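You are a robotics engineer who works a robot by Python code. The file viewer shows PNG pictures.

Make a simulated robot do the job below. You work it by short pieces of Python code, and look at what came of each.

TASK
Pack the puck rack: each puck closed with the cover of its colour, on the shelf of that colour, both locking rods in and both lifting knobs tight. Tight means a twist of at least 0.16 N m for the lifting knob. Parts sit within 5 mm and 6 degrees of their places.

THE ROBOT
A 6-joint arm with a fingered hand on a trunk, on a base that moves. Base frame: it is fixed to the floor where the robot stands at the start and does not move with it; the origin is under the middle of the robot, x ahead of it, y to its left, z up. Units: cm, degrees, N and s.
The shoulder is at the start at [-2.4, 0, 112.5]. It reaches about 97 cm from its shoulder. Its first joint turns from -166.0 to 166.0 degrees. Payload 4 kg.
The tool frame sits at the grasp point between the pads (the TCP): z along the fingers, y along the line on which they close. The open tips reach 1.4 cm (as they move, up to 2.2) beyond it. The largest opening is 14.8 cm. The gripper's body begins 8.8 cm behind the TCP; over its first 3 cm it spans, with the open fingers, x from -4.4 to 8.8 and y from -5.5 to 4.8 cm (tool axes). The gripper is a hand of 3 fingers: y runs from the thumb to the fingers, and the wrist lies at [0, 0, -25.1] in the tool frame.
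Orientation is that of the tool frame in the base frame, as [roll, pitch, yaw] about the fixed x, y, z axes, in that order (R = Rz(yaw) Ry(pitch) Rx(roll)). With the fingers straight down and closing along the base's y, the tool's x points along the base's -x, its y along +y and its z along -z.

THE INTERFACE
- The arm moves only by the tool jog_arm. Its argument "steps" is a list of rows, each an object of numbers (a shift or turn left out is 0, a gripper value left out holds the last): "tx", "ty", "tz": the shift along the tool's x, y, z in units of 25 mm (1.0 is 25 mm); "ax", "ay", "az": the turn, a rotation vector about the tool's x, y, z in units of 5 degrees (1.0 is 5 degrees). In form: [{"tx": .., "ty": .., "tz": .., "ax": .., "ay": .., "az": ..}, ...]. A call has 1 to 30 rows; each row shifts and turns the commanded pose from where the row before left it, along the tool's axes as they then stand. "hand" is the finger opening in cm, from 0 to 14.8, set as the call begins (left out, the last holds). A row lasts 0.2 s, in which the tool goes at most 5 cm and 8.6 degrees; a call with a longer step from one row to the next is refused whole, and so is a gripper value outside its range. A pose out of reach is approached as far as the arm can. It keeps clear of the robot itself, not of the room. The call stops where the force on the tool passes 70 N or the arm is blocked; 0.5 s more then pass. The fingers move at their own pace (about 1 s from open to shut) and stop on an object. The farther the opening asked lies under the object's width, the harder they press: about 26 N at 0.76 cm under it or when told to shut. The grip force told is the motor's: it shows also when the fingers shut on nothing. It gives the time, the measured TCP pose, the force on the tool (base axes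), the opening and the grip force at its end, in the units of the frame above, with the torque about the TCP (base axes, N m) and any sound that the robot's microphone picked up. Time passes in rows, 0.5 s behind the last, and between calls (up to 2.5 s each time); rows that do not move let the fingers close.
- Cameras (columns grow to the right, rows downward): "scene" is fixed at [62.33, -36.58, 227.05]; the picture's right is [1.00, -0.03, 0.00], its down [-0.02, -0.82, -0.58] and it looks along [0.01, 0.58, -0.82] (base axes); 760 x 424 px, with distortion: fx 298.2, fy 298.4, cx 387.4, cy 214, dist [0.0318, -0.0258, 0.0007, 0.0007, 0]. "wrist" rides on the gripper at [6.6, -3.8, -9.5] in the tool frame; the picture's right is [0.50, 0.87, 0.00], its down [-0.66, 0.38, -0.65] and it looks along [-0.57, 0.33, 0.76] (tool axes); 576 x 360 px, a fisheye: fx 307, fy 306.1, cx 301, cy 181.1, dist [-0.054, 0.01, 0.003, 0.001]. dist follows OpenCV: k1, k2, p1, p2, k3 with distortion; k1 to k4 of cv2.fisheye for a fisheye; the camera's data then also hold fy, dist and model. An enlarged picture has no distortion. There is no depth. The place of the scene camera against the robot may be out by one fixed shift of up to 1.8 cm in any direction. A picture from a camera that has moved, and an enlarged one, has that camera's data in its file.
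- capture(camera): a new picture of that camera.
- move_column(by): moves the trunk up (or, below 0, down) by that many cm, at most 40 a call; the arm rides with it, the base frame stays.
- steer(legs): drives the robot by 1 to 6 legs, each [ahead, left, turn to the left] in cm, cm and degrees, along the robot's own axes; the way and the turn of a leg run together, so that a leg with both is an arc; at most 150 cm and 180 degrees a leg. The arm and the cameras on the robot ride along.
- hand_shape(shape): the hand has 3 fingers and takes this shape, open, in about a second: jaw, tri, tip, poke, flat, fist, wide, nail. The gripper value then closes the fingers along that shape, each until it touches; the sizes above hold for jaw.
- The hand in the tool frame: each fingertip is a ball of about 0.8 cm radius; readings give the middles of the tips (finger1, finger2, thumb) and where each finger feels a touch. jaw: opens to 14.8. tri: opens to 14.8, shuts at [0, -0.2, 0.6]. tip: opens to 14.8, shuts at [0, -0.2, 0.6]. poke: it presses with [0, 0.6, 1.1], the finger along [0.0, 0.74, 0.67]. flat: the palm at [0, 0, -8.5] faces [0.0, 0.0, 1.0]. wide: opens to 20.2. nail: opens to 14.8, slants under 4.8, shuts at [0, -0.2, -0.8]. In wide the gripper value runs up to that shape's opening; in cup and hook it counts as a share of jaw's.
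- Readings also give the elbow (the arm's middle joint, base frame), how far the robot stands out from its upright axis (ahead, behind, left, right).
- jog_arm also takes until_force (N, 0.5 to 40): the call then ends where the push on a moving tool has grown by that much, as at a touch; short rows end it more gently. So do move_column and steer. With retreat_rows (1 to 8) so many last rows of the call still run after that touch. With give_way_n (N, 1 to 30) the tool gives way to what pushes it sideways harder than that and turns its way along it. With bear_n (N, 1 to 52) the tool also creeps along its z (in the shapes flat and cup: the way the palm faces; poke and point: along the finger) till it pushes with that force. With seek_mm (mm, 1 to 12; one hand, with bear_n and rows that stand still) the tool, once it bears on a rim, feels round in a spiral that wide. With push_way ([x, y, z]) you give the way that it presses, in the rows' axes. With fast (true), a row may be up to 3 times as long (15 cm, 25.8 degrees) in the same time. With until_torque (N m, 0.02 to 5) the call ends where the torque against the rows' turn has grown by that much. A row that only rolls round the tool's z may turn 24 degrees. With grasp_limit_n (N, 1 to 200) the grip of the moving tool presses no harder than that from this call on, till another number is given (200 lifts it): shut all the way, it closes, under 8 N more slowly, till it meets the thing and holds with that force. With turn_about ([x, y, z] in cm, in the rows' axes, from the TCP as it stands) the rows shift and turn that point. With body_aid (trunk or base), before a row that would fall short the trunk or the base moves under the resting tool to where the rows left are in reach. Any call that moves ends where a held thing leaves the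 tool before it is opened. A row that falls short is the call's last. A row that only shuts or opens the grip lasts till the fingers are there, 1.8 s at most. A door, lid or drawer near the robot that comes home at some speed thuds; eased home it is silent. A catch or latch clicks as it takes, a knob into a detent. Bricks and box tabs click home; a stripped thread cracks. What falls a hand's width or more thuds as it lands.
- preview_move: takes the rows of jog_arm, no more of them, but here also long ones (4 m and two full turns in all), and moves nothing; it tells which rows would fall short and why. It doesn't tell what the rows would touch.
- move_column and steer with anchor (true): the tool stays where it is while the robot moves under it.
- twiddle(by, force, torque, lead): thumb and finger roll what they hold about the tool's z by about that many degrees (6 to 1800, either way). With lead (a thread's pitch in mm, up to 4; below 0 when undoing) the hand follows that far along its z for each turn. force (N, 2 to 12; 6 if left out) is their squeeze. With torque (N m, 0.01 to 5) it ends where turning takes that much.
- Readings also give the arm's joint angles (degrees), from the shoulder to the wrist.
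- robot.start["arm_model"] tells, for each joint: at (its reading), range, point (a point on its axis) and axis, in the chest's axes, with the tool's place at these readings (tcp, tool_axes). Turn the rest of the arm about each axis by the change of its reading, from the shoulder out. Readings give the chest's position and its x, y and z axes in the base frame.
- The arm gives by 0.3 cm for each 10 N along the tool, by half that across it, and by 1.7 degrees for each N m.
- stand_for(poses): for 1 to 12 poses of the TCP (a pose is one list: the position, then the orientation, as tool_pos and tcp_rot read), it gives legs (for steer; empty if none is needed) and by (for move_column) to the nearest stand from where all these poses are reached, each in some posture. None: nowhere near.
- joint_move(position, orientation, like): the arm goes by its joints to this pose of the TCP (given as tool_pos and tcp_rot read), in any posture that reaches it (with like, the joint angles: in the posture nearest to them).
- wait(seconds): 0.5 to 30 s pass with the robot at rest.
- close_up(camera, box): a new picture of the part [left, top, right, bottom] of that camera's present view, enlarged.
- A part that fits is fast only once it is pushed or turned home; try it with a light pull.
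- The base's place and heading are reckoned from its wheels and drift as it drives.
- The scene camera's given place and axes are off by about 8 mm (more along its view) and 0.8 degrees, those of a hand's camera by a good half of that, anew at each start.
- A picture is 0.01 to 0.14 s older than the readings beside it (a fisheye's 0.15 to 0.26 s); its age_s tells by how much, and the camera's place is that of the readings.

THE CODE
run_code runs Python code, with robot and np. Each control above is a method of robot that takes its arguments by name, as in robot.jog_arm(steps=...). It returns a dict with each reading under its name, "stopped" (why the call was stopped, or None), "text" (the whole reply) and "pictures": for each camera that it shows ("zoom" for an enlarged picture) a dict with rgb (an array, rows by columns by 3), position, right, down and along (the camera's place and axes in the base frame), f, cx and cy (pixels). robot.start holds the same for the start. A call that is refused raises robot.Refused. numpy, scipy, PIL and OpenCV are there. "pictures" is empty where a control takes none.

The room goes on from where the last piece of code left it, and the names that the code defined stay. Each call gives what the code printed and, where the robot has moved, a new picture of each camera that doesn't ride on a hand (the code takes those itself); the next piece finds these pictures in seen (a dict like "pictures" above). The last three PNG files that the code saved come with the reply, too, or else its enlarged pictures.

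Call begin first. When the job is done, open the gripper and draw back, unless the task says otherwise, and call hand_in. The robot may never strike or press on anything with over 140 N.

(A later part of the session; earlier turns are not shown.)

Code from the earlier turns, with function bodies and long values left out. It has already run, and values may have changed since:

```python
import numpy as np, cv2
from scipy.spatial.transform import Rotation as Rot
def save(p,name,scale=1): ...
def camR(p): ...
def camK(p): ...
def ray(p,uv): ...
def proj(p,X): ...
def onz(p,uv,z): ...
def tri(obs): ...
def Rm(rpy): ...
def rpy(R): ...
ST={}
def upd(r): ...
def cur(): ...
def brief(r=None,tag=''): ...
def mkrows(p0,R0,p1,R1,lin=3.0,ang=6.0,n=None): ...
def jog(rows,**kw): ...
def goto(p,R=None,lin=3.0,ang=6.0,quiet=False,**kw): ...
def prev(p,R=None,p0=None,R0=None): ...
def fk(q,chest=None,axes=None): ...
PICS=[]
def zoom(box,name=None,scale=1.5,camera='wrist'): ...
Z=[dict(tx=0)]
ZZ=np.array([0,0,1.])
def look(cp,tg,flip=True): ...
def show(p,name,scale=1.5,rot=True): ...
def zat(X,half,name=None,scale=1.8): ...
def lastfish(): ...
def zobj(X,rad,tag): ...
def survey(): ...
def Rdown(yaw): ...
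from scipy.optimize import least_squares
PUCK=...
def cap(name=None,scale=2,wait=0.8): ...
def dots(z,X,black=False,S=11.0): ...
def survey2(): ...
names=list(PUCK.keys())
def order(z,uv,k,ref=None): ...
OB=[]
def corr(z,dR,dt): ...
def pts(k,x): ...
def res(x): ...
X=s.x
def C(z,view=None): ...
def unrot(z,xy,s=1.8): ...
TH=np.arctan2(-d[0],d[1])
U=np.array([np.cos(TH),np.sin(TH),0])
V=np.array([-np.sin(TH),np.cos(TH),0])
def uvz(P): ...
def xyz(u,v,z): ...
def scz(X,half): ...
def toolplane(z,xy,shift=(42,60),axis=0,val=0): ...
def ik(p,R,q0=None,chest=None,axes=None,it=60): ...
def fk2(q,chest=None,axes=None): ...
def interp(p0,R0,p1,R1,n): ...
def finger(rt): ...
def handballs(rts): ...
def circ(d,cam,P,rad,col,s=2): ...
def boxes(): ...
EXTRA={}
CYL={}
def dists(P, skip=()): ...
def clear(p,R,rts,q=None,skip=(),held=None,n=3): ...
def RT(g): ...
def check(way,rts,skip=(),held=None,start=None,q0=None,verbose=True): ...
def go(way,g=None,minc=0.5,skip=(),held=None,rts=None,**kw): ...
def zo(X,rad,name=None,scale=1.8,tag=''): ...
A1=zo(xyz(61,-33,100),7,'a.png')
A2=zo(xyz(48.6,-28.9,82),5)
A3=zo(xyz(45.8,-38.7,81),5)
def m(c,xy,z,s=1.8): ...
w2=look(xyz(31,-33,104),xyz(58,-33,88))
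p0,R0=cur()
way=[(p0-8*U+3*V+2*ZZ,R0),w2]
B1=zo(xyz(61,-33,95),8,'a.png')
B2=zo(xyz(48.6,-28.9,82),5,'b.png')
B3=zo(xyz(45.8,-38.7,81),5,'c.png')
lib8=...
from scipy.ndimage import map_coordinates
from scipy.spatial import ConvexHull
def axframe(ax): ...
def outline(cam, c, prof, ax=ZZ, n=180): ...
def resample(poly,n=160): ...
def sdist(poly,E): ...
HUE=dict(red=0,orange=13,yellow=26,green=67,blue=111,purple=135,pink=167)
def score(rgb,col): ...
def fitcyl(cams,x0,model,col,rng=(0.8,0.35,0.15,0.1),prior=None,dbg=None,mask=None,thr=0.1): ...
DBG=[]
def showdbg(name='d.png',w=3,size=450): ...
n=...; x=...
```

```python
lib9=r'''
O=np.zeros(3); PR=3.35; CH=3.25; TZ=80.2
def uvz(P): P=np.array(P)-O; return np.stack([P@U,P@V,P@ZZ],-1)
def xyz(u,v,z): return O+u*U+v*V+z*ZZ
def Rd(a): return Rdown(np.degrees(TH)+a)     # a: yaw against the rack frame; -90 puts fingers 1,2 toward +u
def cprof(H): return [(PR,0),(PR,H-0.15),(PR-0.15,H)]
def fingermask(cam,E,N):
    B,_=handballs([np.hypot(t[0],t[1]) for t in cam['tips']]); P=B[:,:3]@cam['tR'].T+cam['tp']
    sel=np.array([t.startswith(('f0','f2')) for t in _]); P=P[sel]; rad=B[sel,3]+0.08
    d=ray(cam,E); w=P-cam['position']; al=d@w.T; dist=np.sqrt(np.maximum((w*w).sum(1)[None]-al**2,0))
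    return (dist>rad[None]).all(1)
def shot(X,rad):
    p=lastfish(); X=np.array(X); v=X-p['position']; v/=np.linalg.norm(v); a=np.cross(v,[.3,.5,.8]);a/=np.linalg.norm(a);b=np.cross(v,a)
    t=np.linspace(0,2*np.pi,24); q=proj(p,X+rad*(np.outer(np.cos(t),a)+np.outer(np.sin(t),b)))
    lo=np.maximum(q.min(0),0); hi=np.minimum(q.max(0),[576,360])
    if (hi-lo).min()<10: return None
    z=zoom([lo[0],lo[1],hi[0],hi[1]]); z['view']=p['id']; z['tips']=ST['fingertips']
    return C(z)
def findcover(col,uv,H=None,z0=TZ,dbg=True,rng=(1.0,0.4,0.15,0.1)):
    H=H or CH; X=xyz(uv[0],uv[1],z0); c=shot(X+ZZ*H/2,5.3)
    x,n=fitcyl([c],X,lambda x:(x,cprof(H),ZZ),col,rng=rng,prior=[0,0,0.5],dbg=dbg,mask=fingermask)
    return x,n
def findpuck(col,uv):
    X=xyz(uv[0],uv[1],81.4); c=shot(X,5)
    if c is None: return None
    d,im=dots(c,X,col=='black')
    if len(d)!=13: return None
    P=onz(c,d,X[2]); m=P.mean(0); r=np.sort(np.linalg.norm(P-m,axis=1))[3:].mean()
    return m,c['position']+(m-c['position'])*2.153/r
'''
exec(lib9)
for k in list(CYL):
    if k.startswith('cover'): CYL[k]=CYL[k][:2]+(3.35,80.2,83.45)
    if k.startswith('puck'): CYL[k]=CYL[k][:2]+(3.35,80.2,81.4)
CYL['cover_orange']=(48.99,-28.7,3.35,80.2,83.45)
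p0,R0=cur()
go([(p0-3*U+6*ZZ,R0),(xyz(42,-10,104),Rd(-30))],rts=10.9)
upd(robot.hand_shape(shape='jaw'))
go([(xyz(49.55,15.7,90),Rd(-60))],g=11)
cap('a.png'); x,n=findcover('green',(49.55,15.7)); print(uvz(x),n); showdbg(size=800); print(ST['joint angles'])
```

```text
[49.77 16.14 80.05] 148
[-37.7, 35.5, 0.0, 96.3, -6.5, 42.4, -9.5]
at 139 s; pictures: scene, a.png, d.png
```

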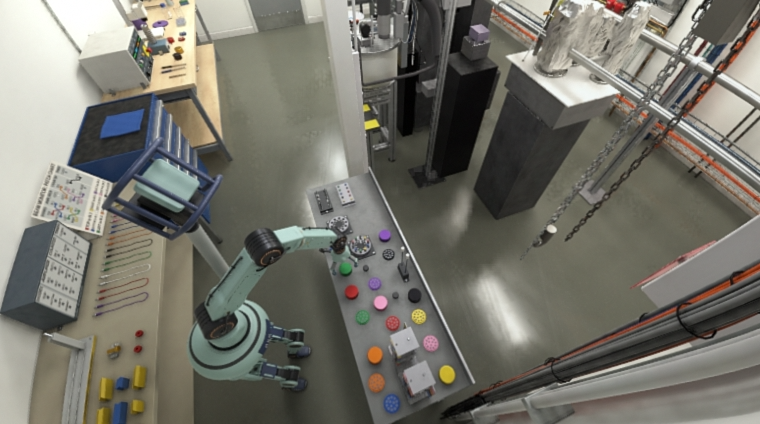

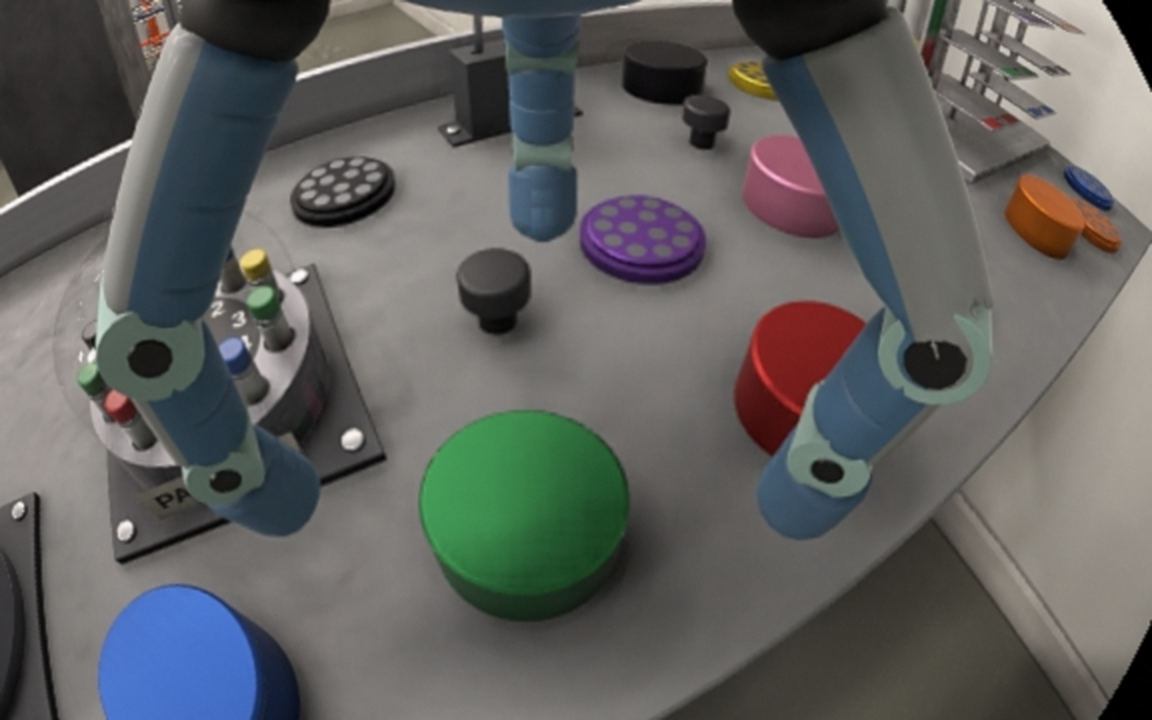

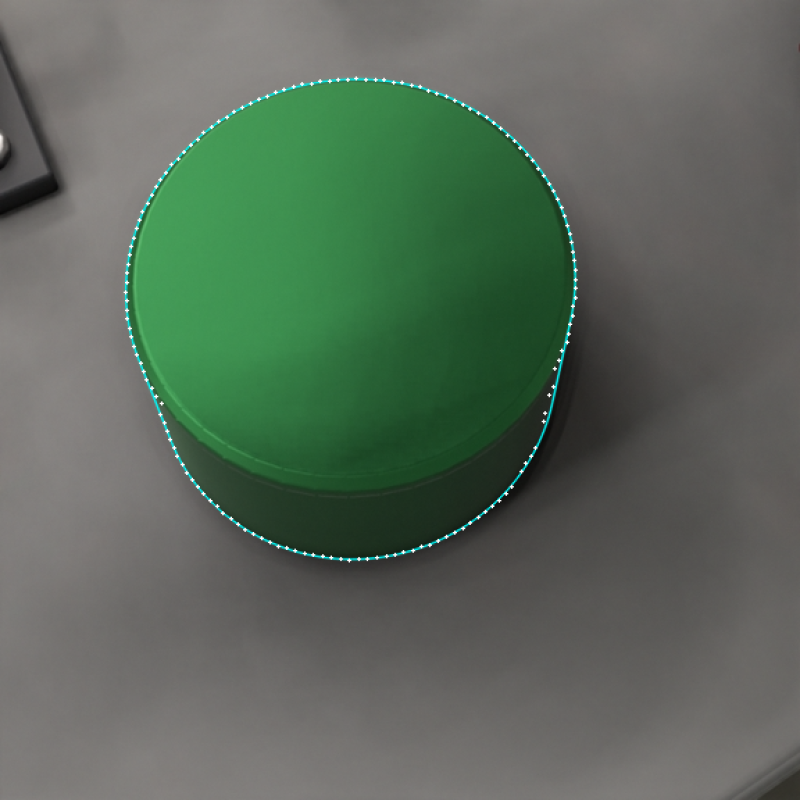

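```python
EXTRA['carousel']=(54.5,68,18.8,33,80,90)
gc=xyz(49.72,16.11,82.8); Rg=Rd(-75)
CYL['cover_green']=(49.72,16.11,3.35,80.2,83.45)
check([(gc+7*ZZ,Rg),(gc,Rg)],RT(9.3),skip=('cover_green','table'))
go([(gc+6*ZZ,Rg)],g=9.3,rts=RT(9.3)); upd(robot.wait(seconds=0.5))
r=goto(gc,Rg,lin=1.0,until_force=6)
r=jog(Z*4,hand=0,grasp_limit_n=20); print(r['text'])
cap('a.png')
```

```text
check: clear (2.05, 'carousel', 'f0_l0') ikerr 0.00 jump 5 lim 51 |q6|min 36 q [-38.  44.   0.  94.  -8.  36.   7.]
goto err 0.09 0.1 t 143.7 pos [40.27, 33.28, 82.75] rot [180.0, 0.0, 126.6] F [0.1, 0.7, -0.4] T [0.01, 0.01, 0.01] gap 9.32 grip 0.1 stop None
t: 145.8
tool_pos: [40.26, 33.27, 82.73]
tcp_rot: [180.0, 0.0, 126.6]
wrist_force: [-0.1, 0.1, 0.6]
mean force: [-0.06, 0.2, 0.07]
torque: [-0.01, 0.01, -0.01]
finger_gap: 5.98
grip_force: 20.2
shape: jaw
fingertips: [[3.24, 1.91, 0.58], [-3.34, 2.07, 0.54], [0.0, -3.67, 0.65]]
touch: [[2.79, 1.61, 0.63], [-3.01, 1.82, 0.58], [-0.09, -3.21, 0.64]]
joint angles: [-37.7, 43.7, 0.0, 94.9, -7.9, 35.5, 7.3]
elbow: [23.13, 17.46, 133.74]
joints allow a turn about the tool's z of: [160.0, -180.0]
trunk travel left (down, up): [-27.5, 4.2]
robot x, y, heading: [0.19, 0.12, -0.0]
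stands out: [47.5, 27.8, 40.6, 26.0]
chest position: [-5.55, -0.05, 113.0]
chest axes: [[0.9912, 0.0, -0.1323], [0.0, 1.0, 0.0], [0.1323, 0.0, 0.9912]]
at 147 s; pictures: scene, a.png
```

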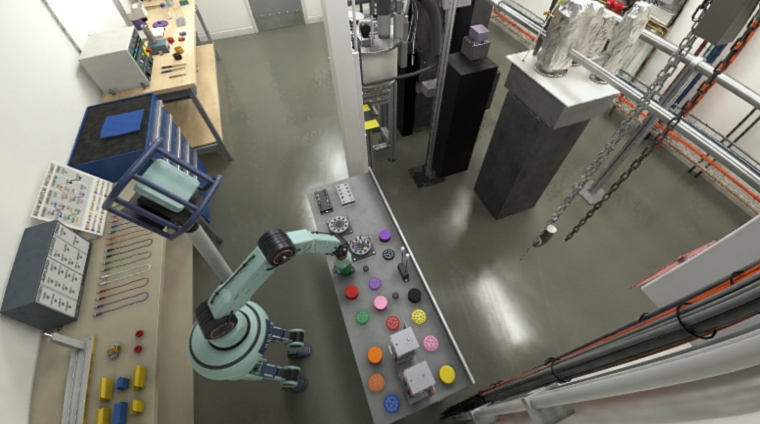

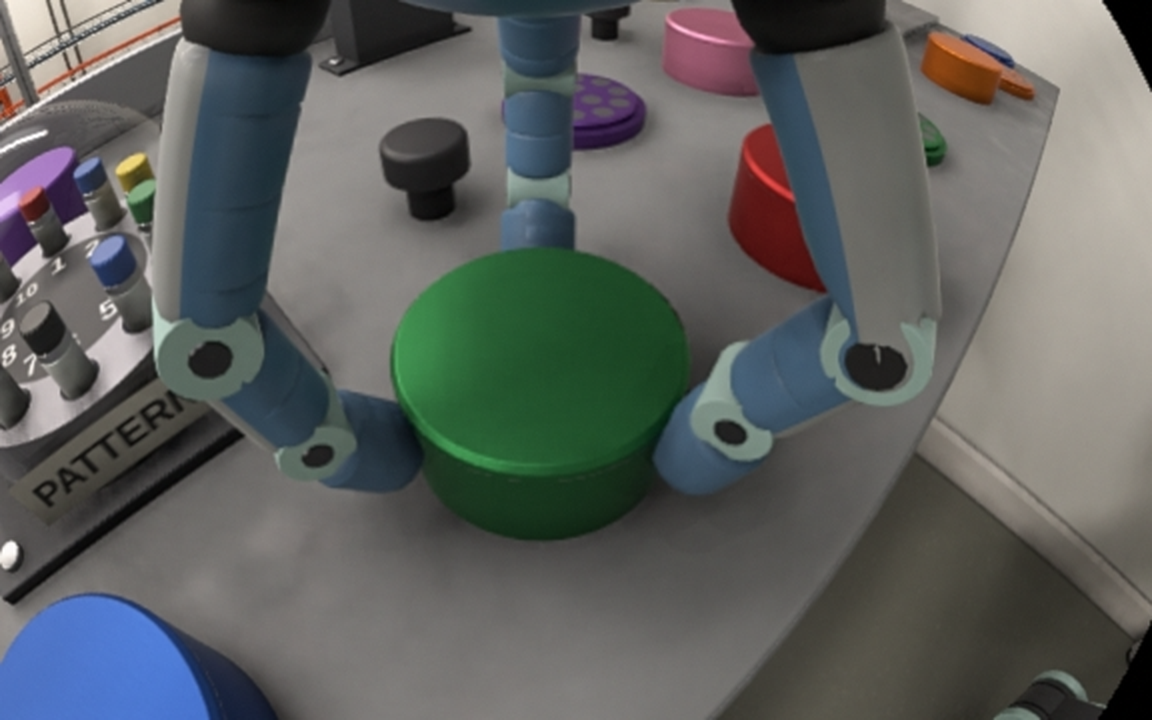

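```python
lib10=r'''
def rel(d,lin=1.0,rv=None,**kw):
    p0,R0=cur(); R1=R0 if rv is None else Rot.from_rotvec(np.radians(rv)).as_matrix()@R0
    rows=mkrows(p0,R0,p0+np.array(d,float),R1,lin,kw.pop('ang',4.0))+Z*kw.pop('rest',0)
    return jog(rows,**kw)
def heldpose(col,X0,H=None,ax0=ZZ,dbg=True,rng=(0.6,0.3,0.15,0.1),pt=0.3):
    H=H or CH; c=shot(X0+ax0*H/2,5.3); A=axframe(ax0)
    x,n=fitcyl([c],np.r_[X0,0,0],lambda x:(x[:3],cprof(H),A@np.array([x[3],x[4],1])),col,rng=rng,prior=[0,0,0,pt,pt],dbg=dbg,mask=fingermask)
    ax=A@np.array([x[3],x[4],1]); return x[:3],ax/np.linalg.norm(ax),n
def heldballs(c,H,ax=np.array([0,0,-1.])):
    A=axframe(ax); t=np.linspace(0,2*np.pi,24,endpoint=False); o=[]
    for h in np.linspace(0.3,H-0.3,4):
        o.append(np.c_[np.c_[(PR-.3)*np.cos(t),(PR-.3)*np.sin(t),np.full(24,h)]@A.T+c,np.full(24,0.3)])
    o.append([np.r_[c+ax*H/2,H/2]])
    return np.concatenate(o)
'''
exec(lib10)
p0,R0=cur()
Xc,ax,n=heldpose('green',xyz(49.72,16.11,80.2)); print(R0.T@(Xc-p0),np.degrees(ax[:2]),n)
del CYL['cover_green']
rel([0,0,8],lin=1.0); upd(robot.wait(seconds=1)); print(ST['wrist_force'],ST['finger_gap'],ST['fingertips'])
cap(); p0,R0=cur(); Xc,ax,n=heldpose('green',p0+R0@np.array([0,0,2.55])); print(R0.T@(Xc-p0),np.degrees(ax[:2]),n)
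HB=heldballs(np.array([0,0,2.55]),CH)
P=PUCK['green']
go([(np.r_[P[:2],91],Rd(-75)),(np.r_[P[:2],88.0],Rd(-75))],held=HB,rts=3.8)
cap('a.png'); p0,R0=cur(); Xc,ax,n=heldpose('green',p0+R0@np.array([0,0,2.55])); print(R0.T@(Xc-p0),np.degrees(ax[:2]),n,uvz(Xc))
f=findpuck('green',uvz(P)); print(f and uvz(np.array(f))); showdbg()
```

```text
[-0.11  0.12  2.51] [-0.53 -0.24] 127
[0.1, 1.3, 0.1] 6.0 [[3.15, 1.97, 0.45], [-3.43, 2.06, 0.6], [0.0, -3.67, 0.65]]
[-0.11  0.1   2.66] [-0.52 -0.31] 129
[-0.15 -0.07  2.58] [-0.49 -0.48] 101 [ 49.58 -10.82  85.39]
None
at 154 s; pictures: scene, a.png, d.png
```

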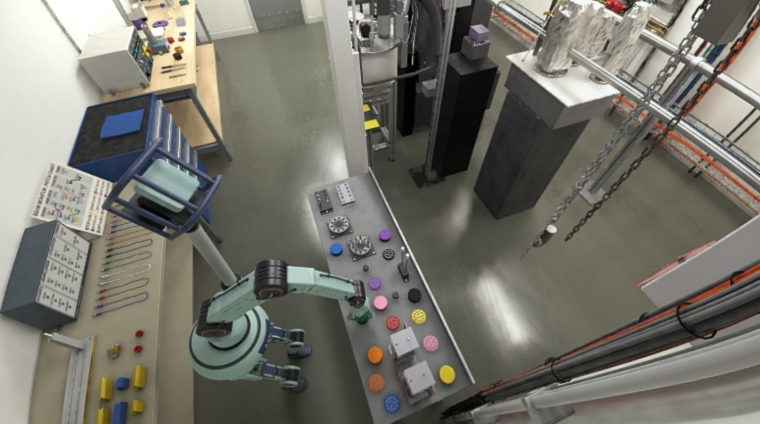

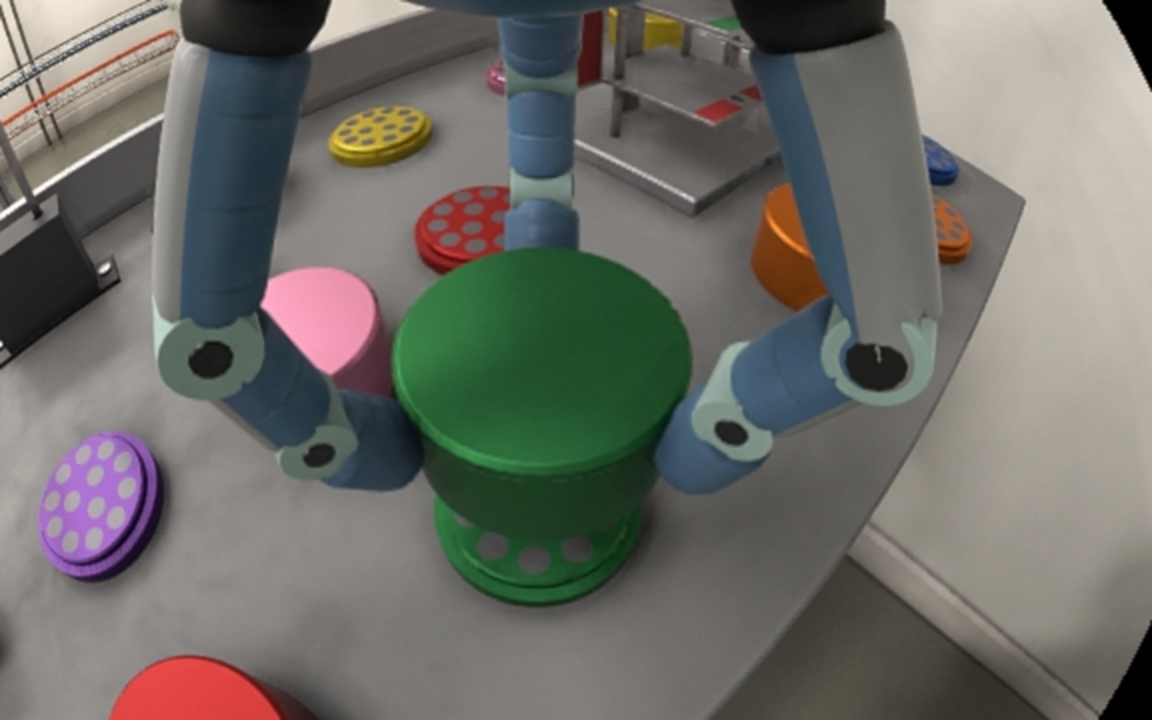

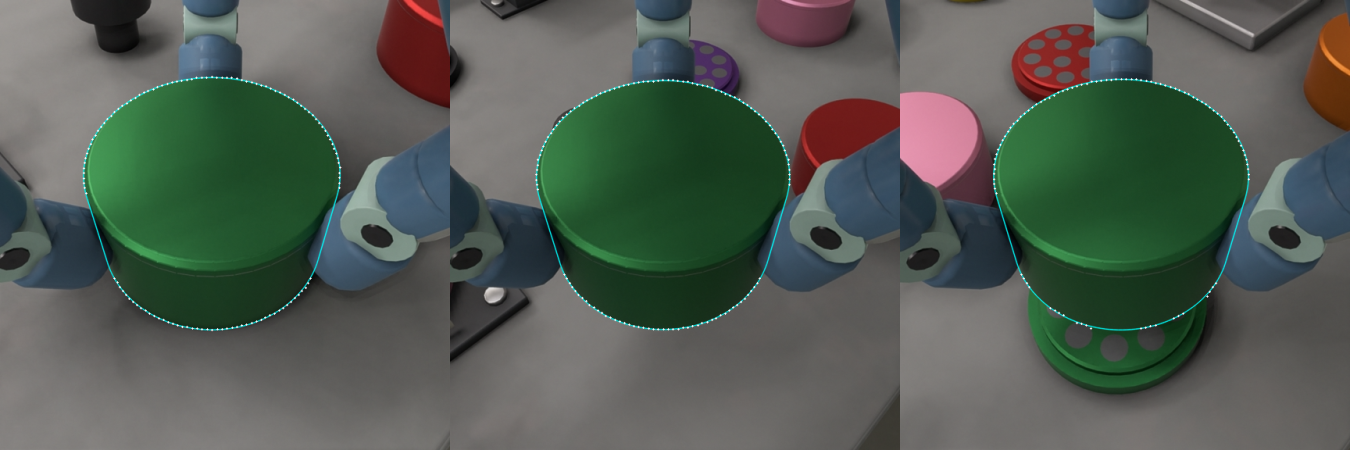

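```python
XB=X.copy()
DOT={k:pts(k,XB)-PUCK[k] for k in names}
DOTU={k:np.c_[DOT[k]@U,DOT[k]@V] for k in names}; PUV={k:uvz(PUCK[k])[:2] for k in names}
lib11=r'''
def blobs(z,X,black=False,S=8.0):
    n=int(S*40); g=(np.arange(n)-(n-1)/2)*S/n
    xx,yy=np.meshgrid(g,g); P=np.stack([xx.ravel()+X[0],yy.ravel()+X[1],np.full(n*n,X[2])],1)
    uv=proj(z,P).astype(np.float32).reshape(n,n,2)
    im=cv2.remap(z['rgb'],uv[...,0],uv[...,1],cv2.INTER_LINEAR,borderMode=cv2.BORDER_REPLICATE)
    f=cv2.GaussianBlur(im,(0,0),1.2).astype(float)
    s=-f.mean(2) if black else (f.max(2)-f.min(2))/(f.max(2)+5)*255
    res=[]
    for th in (np.arange(-200,-20,6) if black else np.arange(20,200,10)):
        nn,lab,st,ce=cv2.connectedComponentsWithStats((s<th).astype(np.uint8),connectivity=4)
        res.append(np.array([ce[i] for i in range(1,nn) if 32<st[i,2]<44 and 32<st[i,3]<44 and abs(st[i,2]-st[i,3])<=2 and 0.72<st[i,4]/(st[i,2]*st[i,3])<0.83]))
    m=max(len(r) for r in res)
    if m==0: return np.zeros((0,2))
    res=[r for r in res if len(r)==m]
    return (res[len(res)//2]-(n-1)/2)*S/n+np.array(X[:2])
def puckbydots(col):
    X=xyz(*PUV[col],81.4); c=shot(X,4.2); b=blobs(c,X,col=='black')
    D=X[:2]+DOTU[col][:,:1]*U[:2]+DOTU[col][:,1:]*V[:2]
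    off=np.array([bb-D[np.argmin(np.linalg.norm(D-bb,axis=1))] for bb in b])
    if len(off)==0: return None,0,0
    m=np.median(off,0); return X+np.r_[m,0],len(off),float(np.abs(off-m).max())
def incam(X,ax):
    c=C(lastfish()); R=camR(c); return R.T@(X-c['position']),R.T@ax
def outcam(h):
    c=C(lastfish()); R=camR(c); return c['position']+R@h[0],R@h[1]
'''
exec(lib11)
HC=incam(Xc,ax)
Pp,n,e=puckbydots('green'); print(uvz(Pp),n,e,'offset',Pp-Xc)
d=Pp-Xc; rel([d[0],d[1],-2.5]); cap()
Xc,ax=outcam(HC); Pp,n,e=puckbydots('green'); print(uvz(Xc),n,e, None if Pp is None else Pp-Xc)
show(PICS[-1],'a.png')
```

```text
[ 49.65 -10.59  81.4 ] 3 0.015023382492621806 offset [-0.02  0.24 -3.99]
[ 49.69 -10.46  82.94] 0 0 None
at 156 s; pictures: scene, a.png
```

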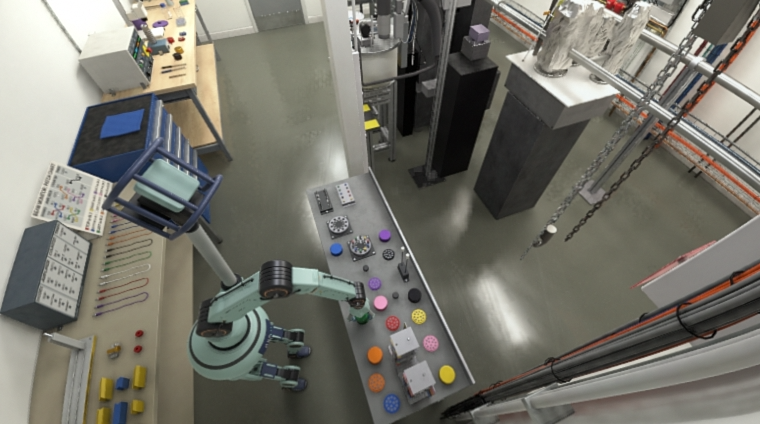

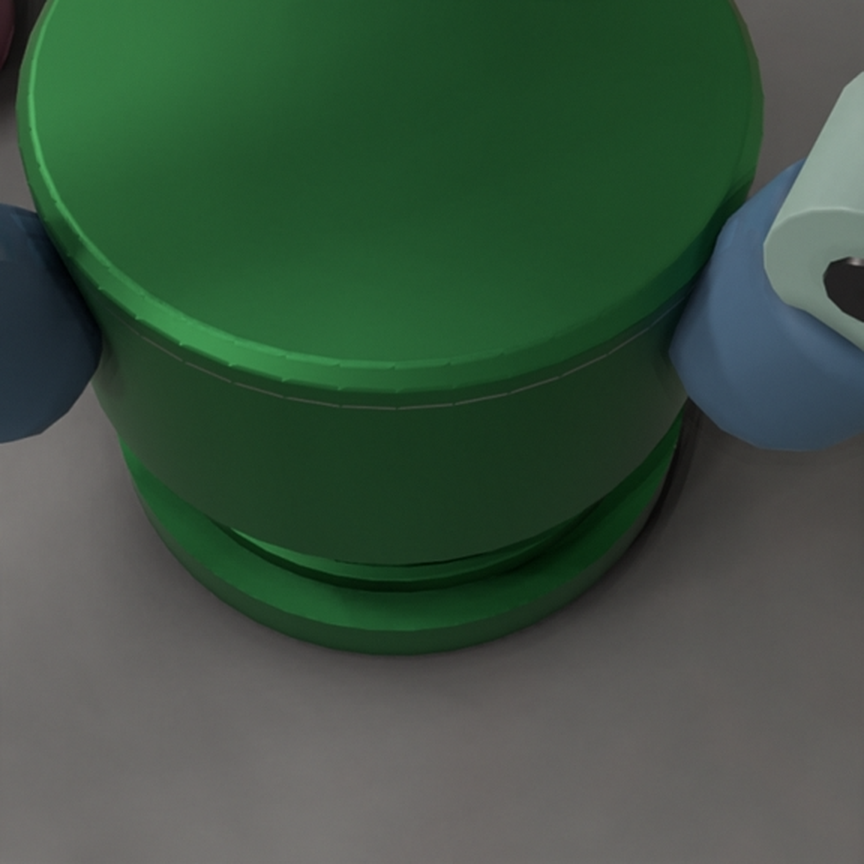

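```python
brief()
r=rel([0,0,-2.2],lin=0.12,until_force=3); brief()
upd(robot.wait(seconds=0.6)); brief()
cap(wait=0); Xc,ax=outcam(HC); print(uvz(Xc)); c=shot(xyz(*PUV['green'],82),4.5); show(c,'a.png')
```

```text
t 155.8 pos [49.81, 8.51, 85.44] rot [179.8, 0.0, 126.5] F [0.3, -0.5, -0.6] T [0.02, -0.02, -0.02] gap 6.0 grip 19.8 stop None
 t 160.0 pos [49.73, 8.56, 83.53] rot [179.8, 0.0, 126.5] F [0.4, 1.3, 1.4] T [-0.04, -0.05, 0.02] gap 6.01 grip 19.8 stop stopped in row 19: the force on the tool changed by as much as was asked; the commanded pose now lies on the row's line, as far along as the tool got
 t 160.6 pos [49.72, 8.56, 83.53] rot [179.8, 0.0, 126.5] F [1.2, 0.0, 1.7] T [-0.02, 0.0, 0.0] gap 6.01 grip 19.3 stop None
[ 49.65 -10.32  80.96]
at 161 s; pictures: scene, a.png
```

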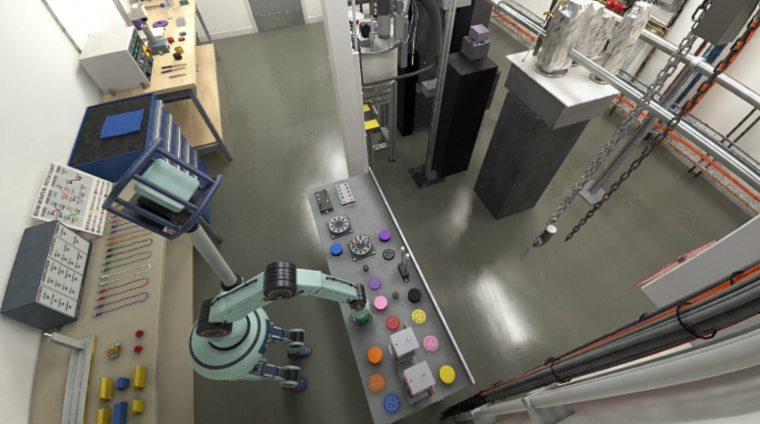

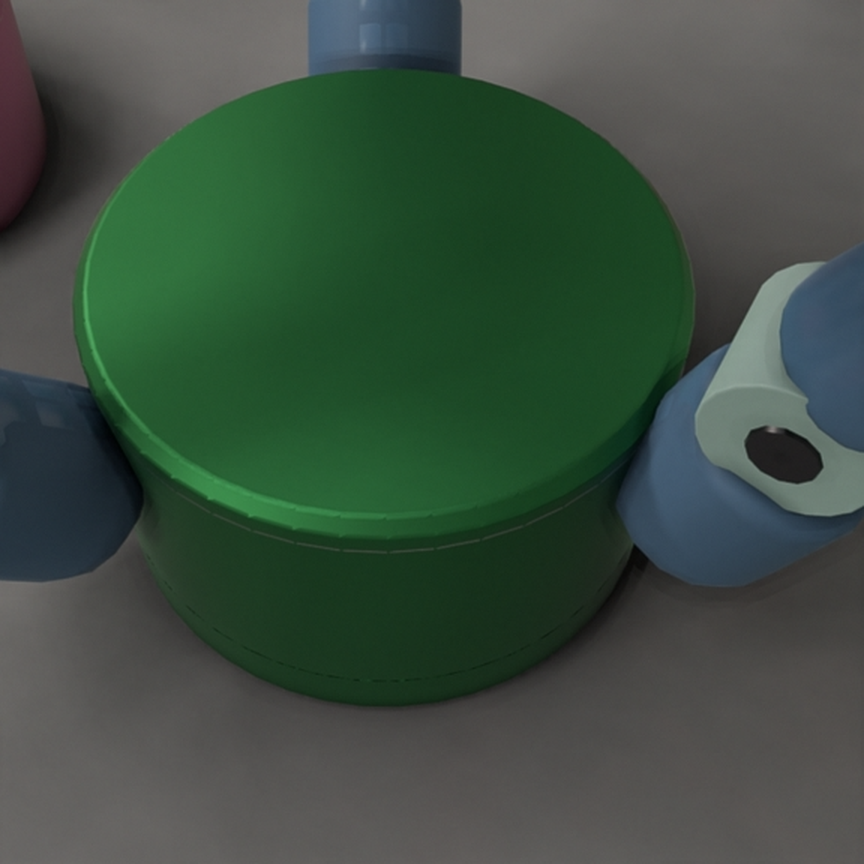

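```python
r=jog(Z*10,bear_n=18); print(r['text'])
rel([0,0,2.2],lin=0.4); r=upd(robot.wait(seconds=1.5)); brief(); print(r['text'][:300])
cap(wait=0); Xc,ax=outcam(HC); print(uvz(Xc)); c=shot(xyz(*PUV['green'],83),5); show(c,'a.png')
```

```text
t: 162.9
tool_pos: [49.72, 8.65, 83.37]
tcp_rot: [179.7, 0.1, 126.6]
wrist_force: [-0.1, 0.3, 16.9]
mean force: [-0.79, -0.46, 15.33]
torque: [-0.08, 0.02, -0.05]
finger_gap: 6.09
grip_force: 20.7
shape: jaw
fingertips: [[3.17, 1.79, 0.52], [-3.42, 1.96, 0.52], [0.04, -3.82, 0.53]]
touch: [[2.69, 1.57, 0.54], [-2.96, 1.66, 0.5], [-0.05, -3.3, 0.54]]
joint angles: [-9.3, 40.4, 0.0, 97.9, -2.1, 34.1, -25.5]
elbow: [27.41, 4.36, 134.8]
joints allow a turn about the tool's z of: [190.0, -140.0]
trunk travel left (down, up): [-27.5, 4.2]
robot x, y, heading: [0.19, 0.12, -0.0]
stands out: [57.0, 27.9, 34.6, 26.0]
chest position: [-5.42, -0.05, 113.03]
chest axes: [[0.9913, 0.0, -0.1313], [0.0, 1.0, 0.0002], [0.1313, -0.0002, 0.9913]]
 t 166.0 pos [49.8, 8.71, 84.92] rot [179.9, 0.0, 126.6] F [-0.3, -0.6, -1.5] T [0.01, 0.01, 0.02] gap 6.1 grip 20.1 stop None
t: 166.0
tool_pos: [49.8, 8.71, 84.92]
tcp_rot: [179.9, 0.0, 126.6]
wrist_force: [-0.3, -0.6, -1.5]
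mean force: [-0.32, 0.05, -1.45]
torque: [0.01, 0.01, 0.02]
finger_gap: 6.1
grip_force: 20.1
shape: jaw
fingertips: [[3.17, 1.79, 0.52], [-3.39, 2.01, 0.6], [0.04, -3.82, 0.53]]
touch: [[2.64, 1.52, 0
[ 49.55 -10.4   82.36]
at 166 s; pictures: scene, a.png
```

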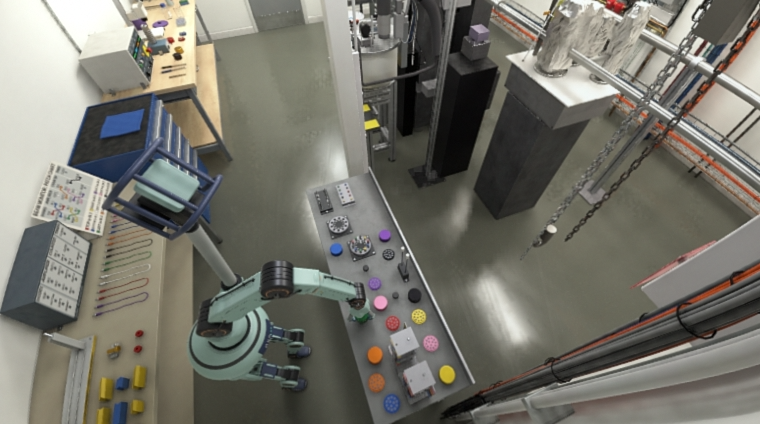

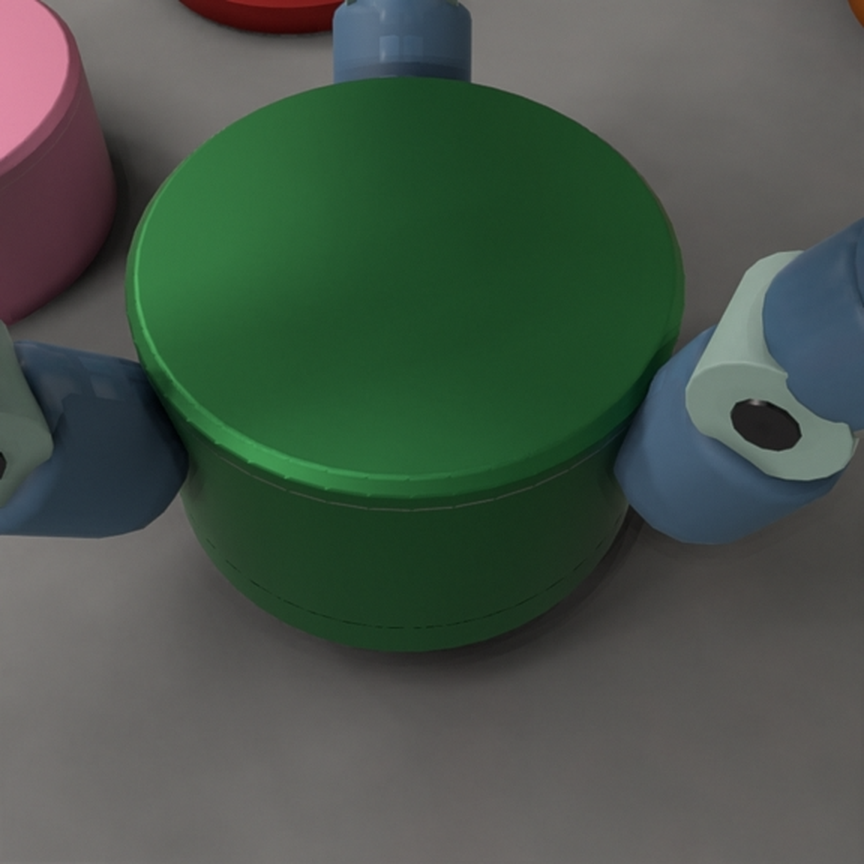

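```python
r=rel([0,0,-2.2],lin=0.15,until_force=3); brief()
r=jog(Z*4,hand=9.4); brief()
rel([0,0,5],lin=1.5)
H2=CH+0.8
cap(); x,n=findcover('green',(49.6,-10.4),H2); print(uvz(x),n); showdbg()
def Rp(phi,yaw=0):
    f=np.radians(phi); Uy=Rot.from_euler('z',yaw,degrees=True).apply(U); z=np.sin(f)*Uy-np.cos(f)*ZZ; y=np.cos(f)*Uy+np.sin(f)*ZZ
    return np.array([np.cross(y,z),y,z]).T
def pinchpose(c,h,phi,yaw=0,yp=2.3):
    R=Rp(phi,yaw); return np.array(c)+h*ZZ-R@np.array([0,yp,0.6]),R
g=uvz(x); del CYL['puck_green']; CYL['closed_green']=(g[0],g[1],3.35,80.2,84.25)
pp,RR=pinchpose(xyz(g[0],g[1],80.2),3.1,12)
print(clear(pp,RR,RT(9.2),n=5))
check([(pp+5*ZZ,RR),(pp,RR)],RT(9.2))
```

```text
t 168.8 pos [49.78, 8.61, 83.6] rot [179.9, 0.0, 126.6] F [0.5, 0.3, -0.2] T [-0.01, -0.03, 0.0] gap 6.1 grip 19.7 stop stopped in row 12: the force on the tool changed by as much as was asked; the commanded pose now lies on the row's line, as far along as the tool got
 t 170.7 pos [49.78, 8.61, 83.62] rot [179.9, 0.0, 126.6] F [-0.3, 0.1, 0.4] T [-0.01, 0.02, -0.01] gap 9.38 grip 0.1 stop None
[ 49.43 -10.29  80.12] 141
[(0.44, 'closed_green', 'f0_l2'), (0.6, 'table', 'f2_l2'), (0.6, 'tableL', 'f2_l2'), (4.0, 'cover_red', 'f0_l2'), (6.35, 'cover_pink', 'f0_l2')]
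check: clear (0.44, 'closed_green', 'f0_l2') ikerr 0.00 jump 5 lim 32 |q6|min 13 q [ -7.  34.   0. 114.   9.  13. -24.]
at 173 s; pictures: scene, d.png
```

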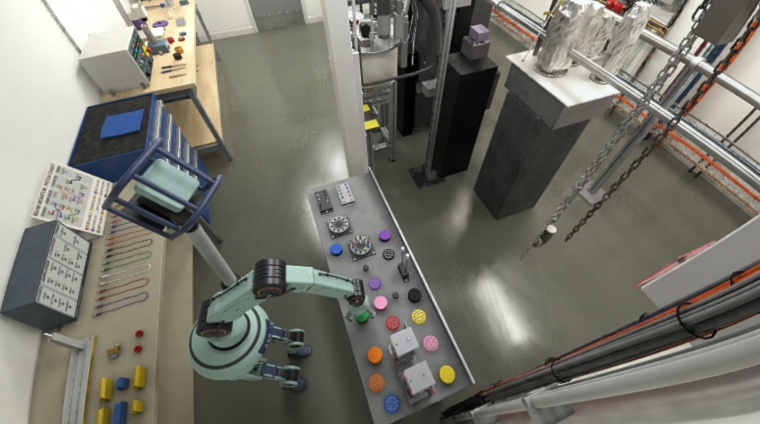

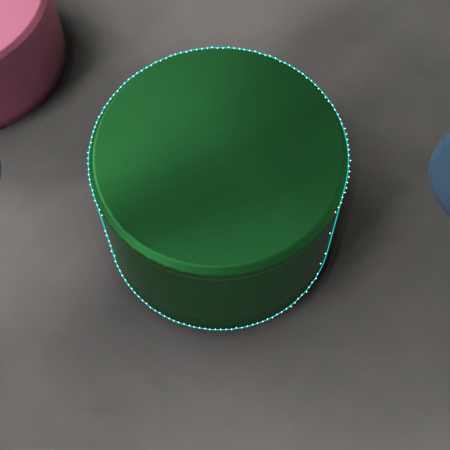

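```python
go([(pp+5*ZZ,RR)],minc=0.3); upd(robot.wait(seconds=0.5))
goto(pp,RR,lin=0.8,until_force=5)
for gg in [8.2,7.7,7.3]:
    r=jog(Z*3,hand=gg); print(gg,r['finger_gap'],r['grip_force'],r['fingertips'],r.get('touch'),r['wrist_force'])
cap('a.png')
```

```text
goto err 0.17 0.3 t 176.9 pos [47.54, 7.74, 83.24] rot [167.8, 0.1, 111.3] F [-0.1, -0.7, 0.3] T [0.0, -0.01, 0.0] gap 9.38 grip 0.0 stop None
8.2 8.2 0.2 [[4.25, 2.42, 0.6], [-4.27, 2.57, 0.65], [-0.06, -4.92, 0.6]] None [0.2, -0.6, 0.0]
7.7 7.76 0.0 [[4.09, 2.27, 0.62], [-4.0, 2.37, 0.67], [0.05, -4.7, 0.64]] None [-0.5, -0.1, -0.7]
7.3 7.5 0.1 [[4.0, 2.46, 0.56], [-3.97, 2.42, 0.64], [0.0, -4.44, 0.67]] [[3.29, 2.47, 0.56], [-3.27, 2.46, 0.66], None] [-0.3, -0.4, -0.2]
at 181 s; pictures: scene, a.png
```

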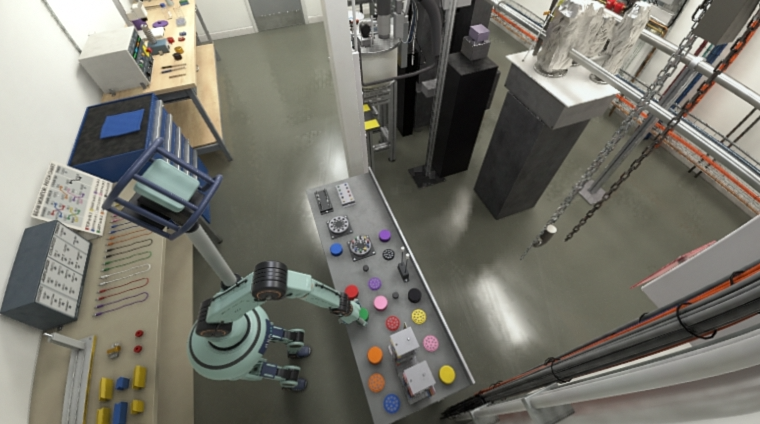

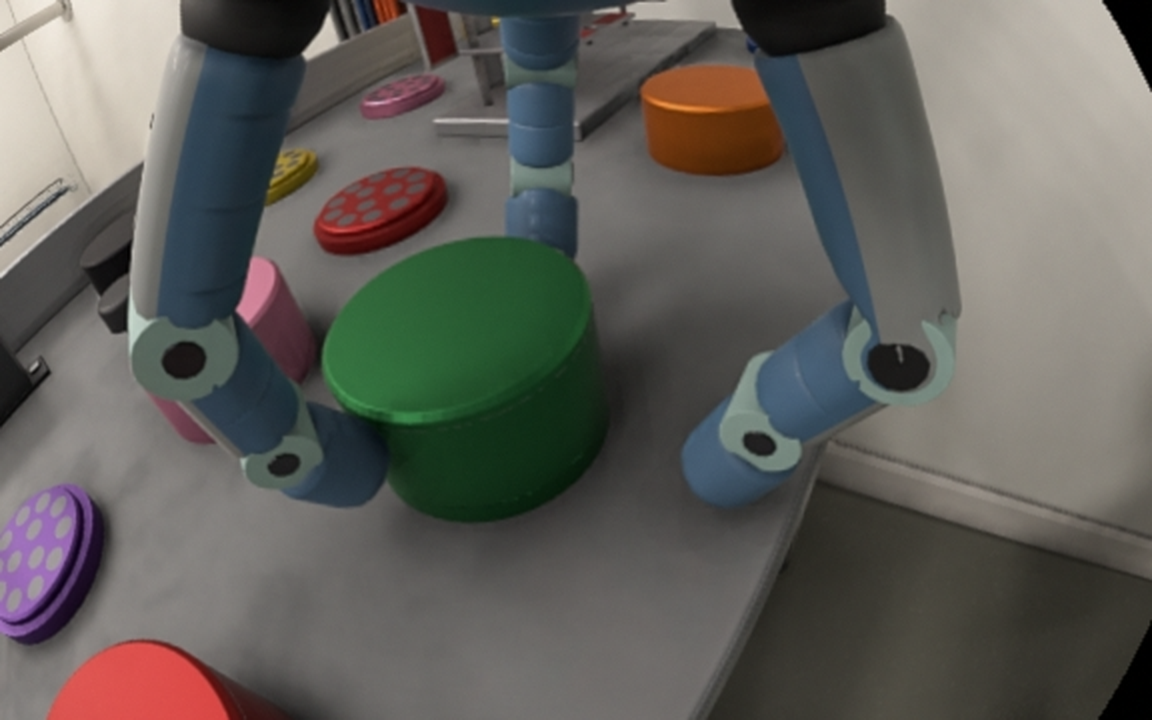

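```python
def fing(r=None):
    r=r or ST; print('gap',r['finger_gap'],'grip',r['grip_force'],r['fingertips'],r.get('touch'),r['wrist_force'],r.get('mean force'))
def upd(r):
    for k in('touch','mean force','sound'): ST.pop(k,None)
    for k in r:
        if k!='pictures': ST[k]=r[k]
    if 'sound' in r: print('SOUND',r['sound'])
    return r
for gg in [6.9,6.5,6.0]:
    r=jog(Z*4,hand=gg); print(gg,end=' '); fing()
rel([0,0,1.0],lin=0.3); upd(robot.wait(seconds=1.5)); fing()
cap('a.png',wait=0); p0,R0=cur()
Xc,ax,n=heldpose('green',xyz(g[0],g[1],81.2),H2); print(uvz(Xc),R0.T@(Xc-p0),np.degrees([ax@U,ax@V]),n); showdbg()
```

```text
6.9 gap 7.19 grip 0.1 [[3.89, 2.36, 0.58], [-3.91, 2.43, 0.56], [-0.01, -4.22, 0.61]] [[3.28, 2.41, 0.59], [-3.34, 2.25, 0.6], None] [-0.1, 0.0, -1.1] [-0.17, 0.07, 0.76]
6.5 gap 6.93 grip 0.0 [[3.95, 2.34, 0.65], [-4.01, 2.31, 0.75], [0.07, -4.09, 0.54]] [[3.29, 2.29, 0.68], [-3.3, 2.26, 0.58], None] [-1.2, -0.7, 0.3] [-0.37, -0.04, 1.01]
6.0 gap 6.47 grip 0.1 [[3.74, 2.04, 0.68], [-3.77, 2.22, 0.71], [-0.05, -3.81, 0.6]] [[3.28, 2.22, 0.7], [-3.32, 2.2, 0.71], None] [0.1, 0.3, 1.3] [-0.36, 0.06, 1.27]
gap 6.3 grip 0.0 [[3.67, 1.95, 0.6], [-3.84, 1.84, 0.63], [-0.05, -3.81, 0.6]] [[3.27, 1.97, 0.65], [-3.32, 1.99, 0.64], None] [0.3, 0.1, -1.6] [-0.16, -0.14, -1.51]
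[ 48.98 -10.29  81.09] [0.   1.32 3.35] [ 0.79 -0.19] 132
at 189 s; pictures: scene, a.png, d.png
```

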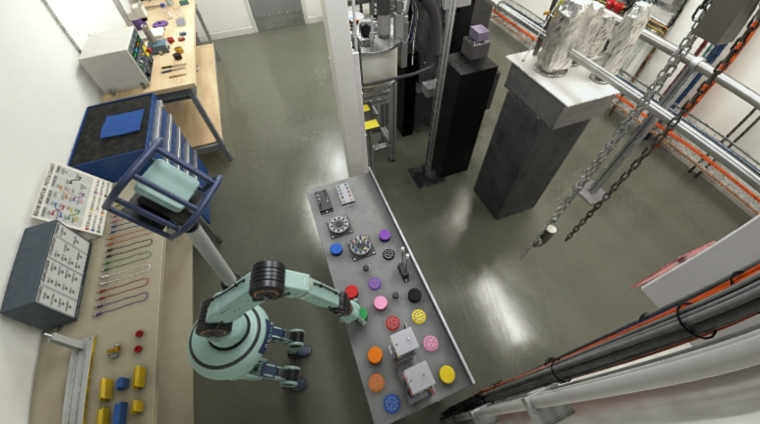

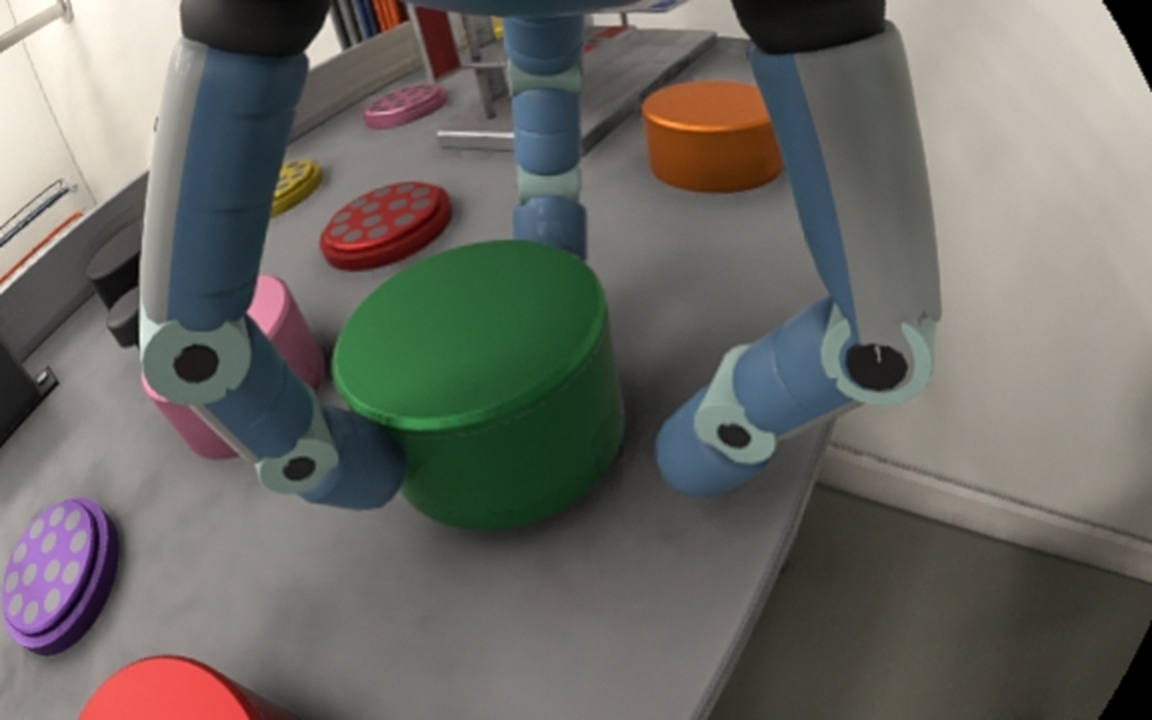

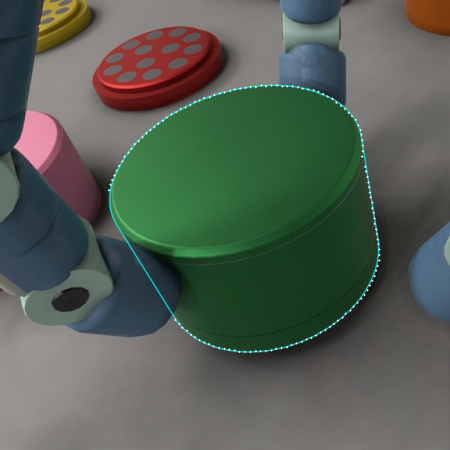

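```python
rel([0,0,2.0],lin=0.5)
rel([0,0,0],rv=-12*V,ang=2); cap(); p0,R0=cur(); fing()
print(np.degrees(np.arccos(-R0[2,2])))
ax0=Rot.from_rotvec(np.radians(-8)*V).apply(ZZ)
Xc,ax,n=heldpose('green',p0+R0@np.array([0,1.32,3.35]),H2,ax0=ax0,rng=(0.8,0.4,0.2,0.1),pt=0.05); print(uvz(Xc),R0.T@(Xc-p0),np.degrees([ax@U,ax@V]),n)
rel([0,0,0],rv=12*V,ang=2); cap(); p0,R0=cur(); fing()
Xc,ax,n=heldpose('green',p0+R0@np.array([0,1.32,3.35]),H2,rng=(0.8,0.4,0.2,0.1),pt=0.05); print(uvz(Xc),R0.T@(Xc-p0),np.degrees([ax@U,ax@V]),n); showdbg()
```

```text
gap 6.35 grip 0.0 [[3.69, 2.12, 0.61], [-3.74, 2.17, 0.61], [-0.05, -3.81, 0.6]] [[3.29, 2.14, 0.55], [-3.35, 2.14, 0.54], None] [-0.1, -0.4, -1.1] [-0.09, 0.0, -1.48]
20.999999999999982
[ 49.72 -10.37  83.51] [-0.15  1.52  3.39] [-8.78 -0.41] 138
gap 6.39 grip 0.0 [[3.69, 2.12, 0.61], [-3.74, 2.17, 0.61], [-0.05, -3.81, 0.6]] [[3.31, 2.23, 0.71], [-3.38, 2.2, 0.62], None] [0.9, 0.0, -1.4] [0.23, -0.05, -1.3]
[ 49.18 -10.27  82.95] [0.01 1.65 3.52] [ 2.9  -0.78] 133
at 195 s; pictures: scene, d.png
```

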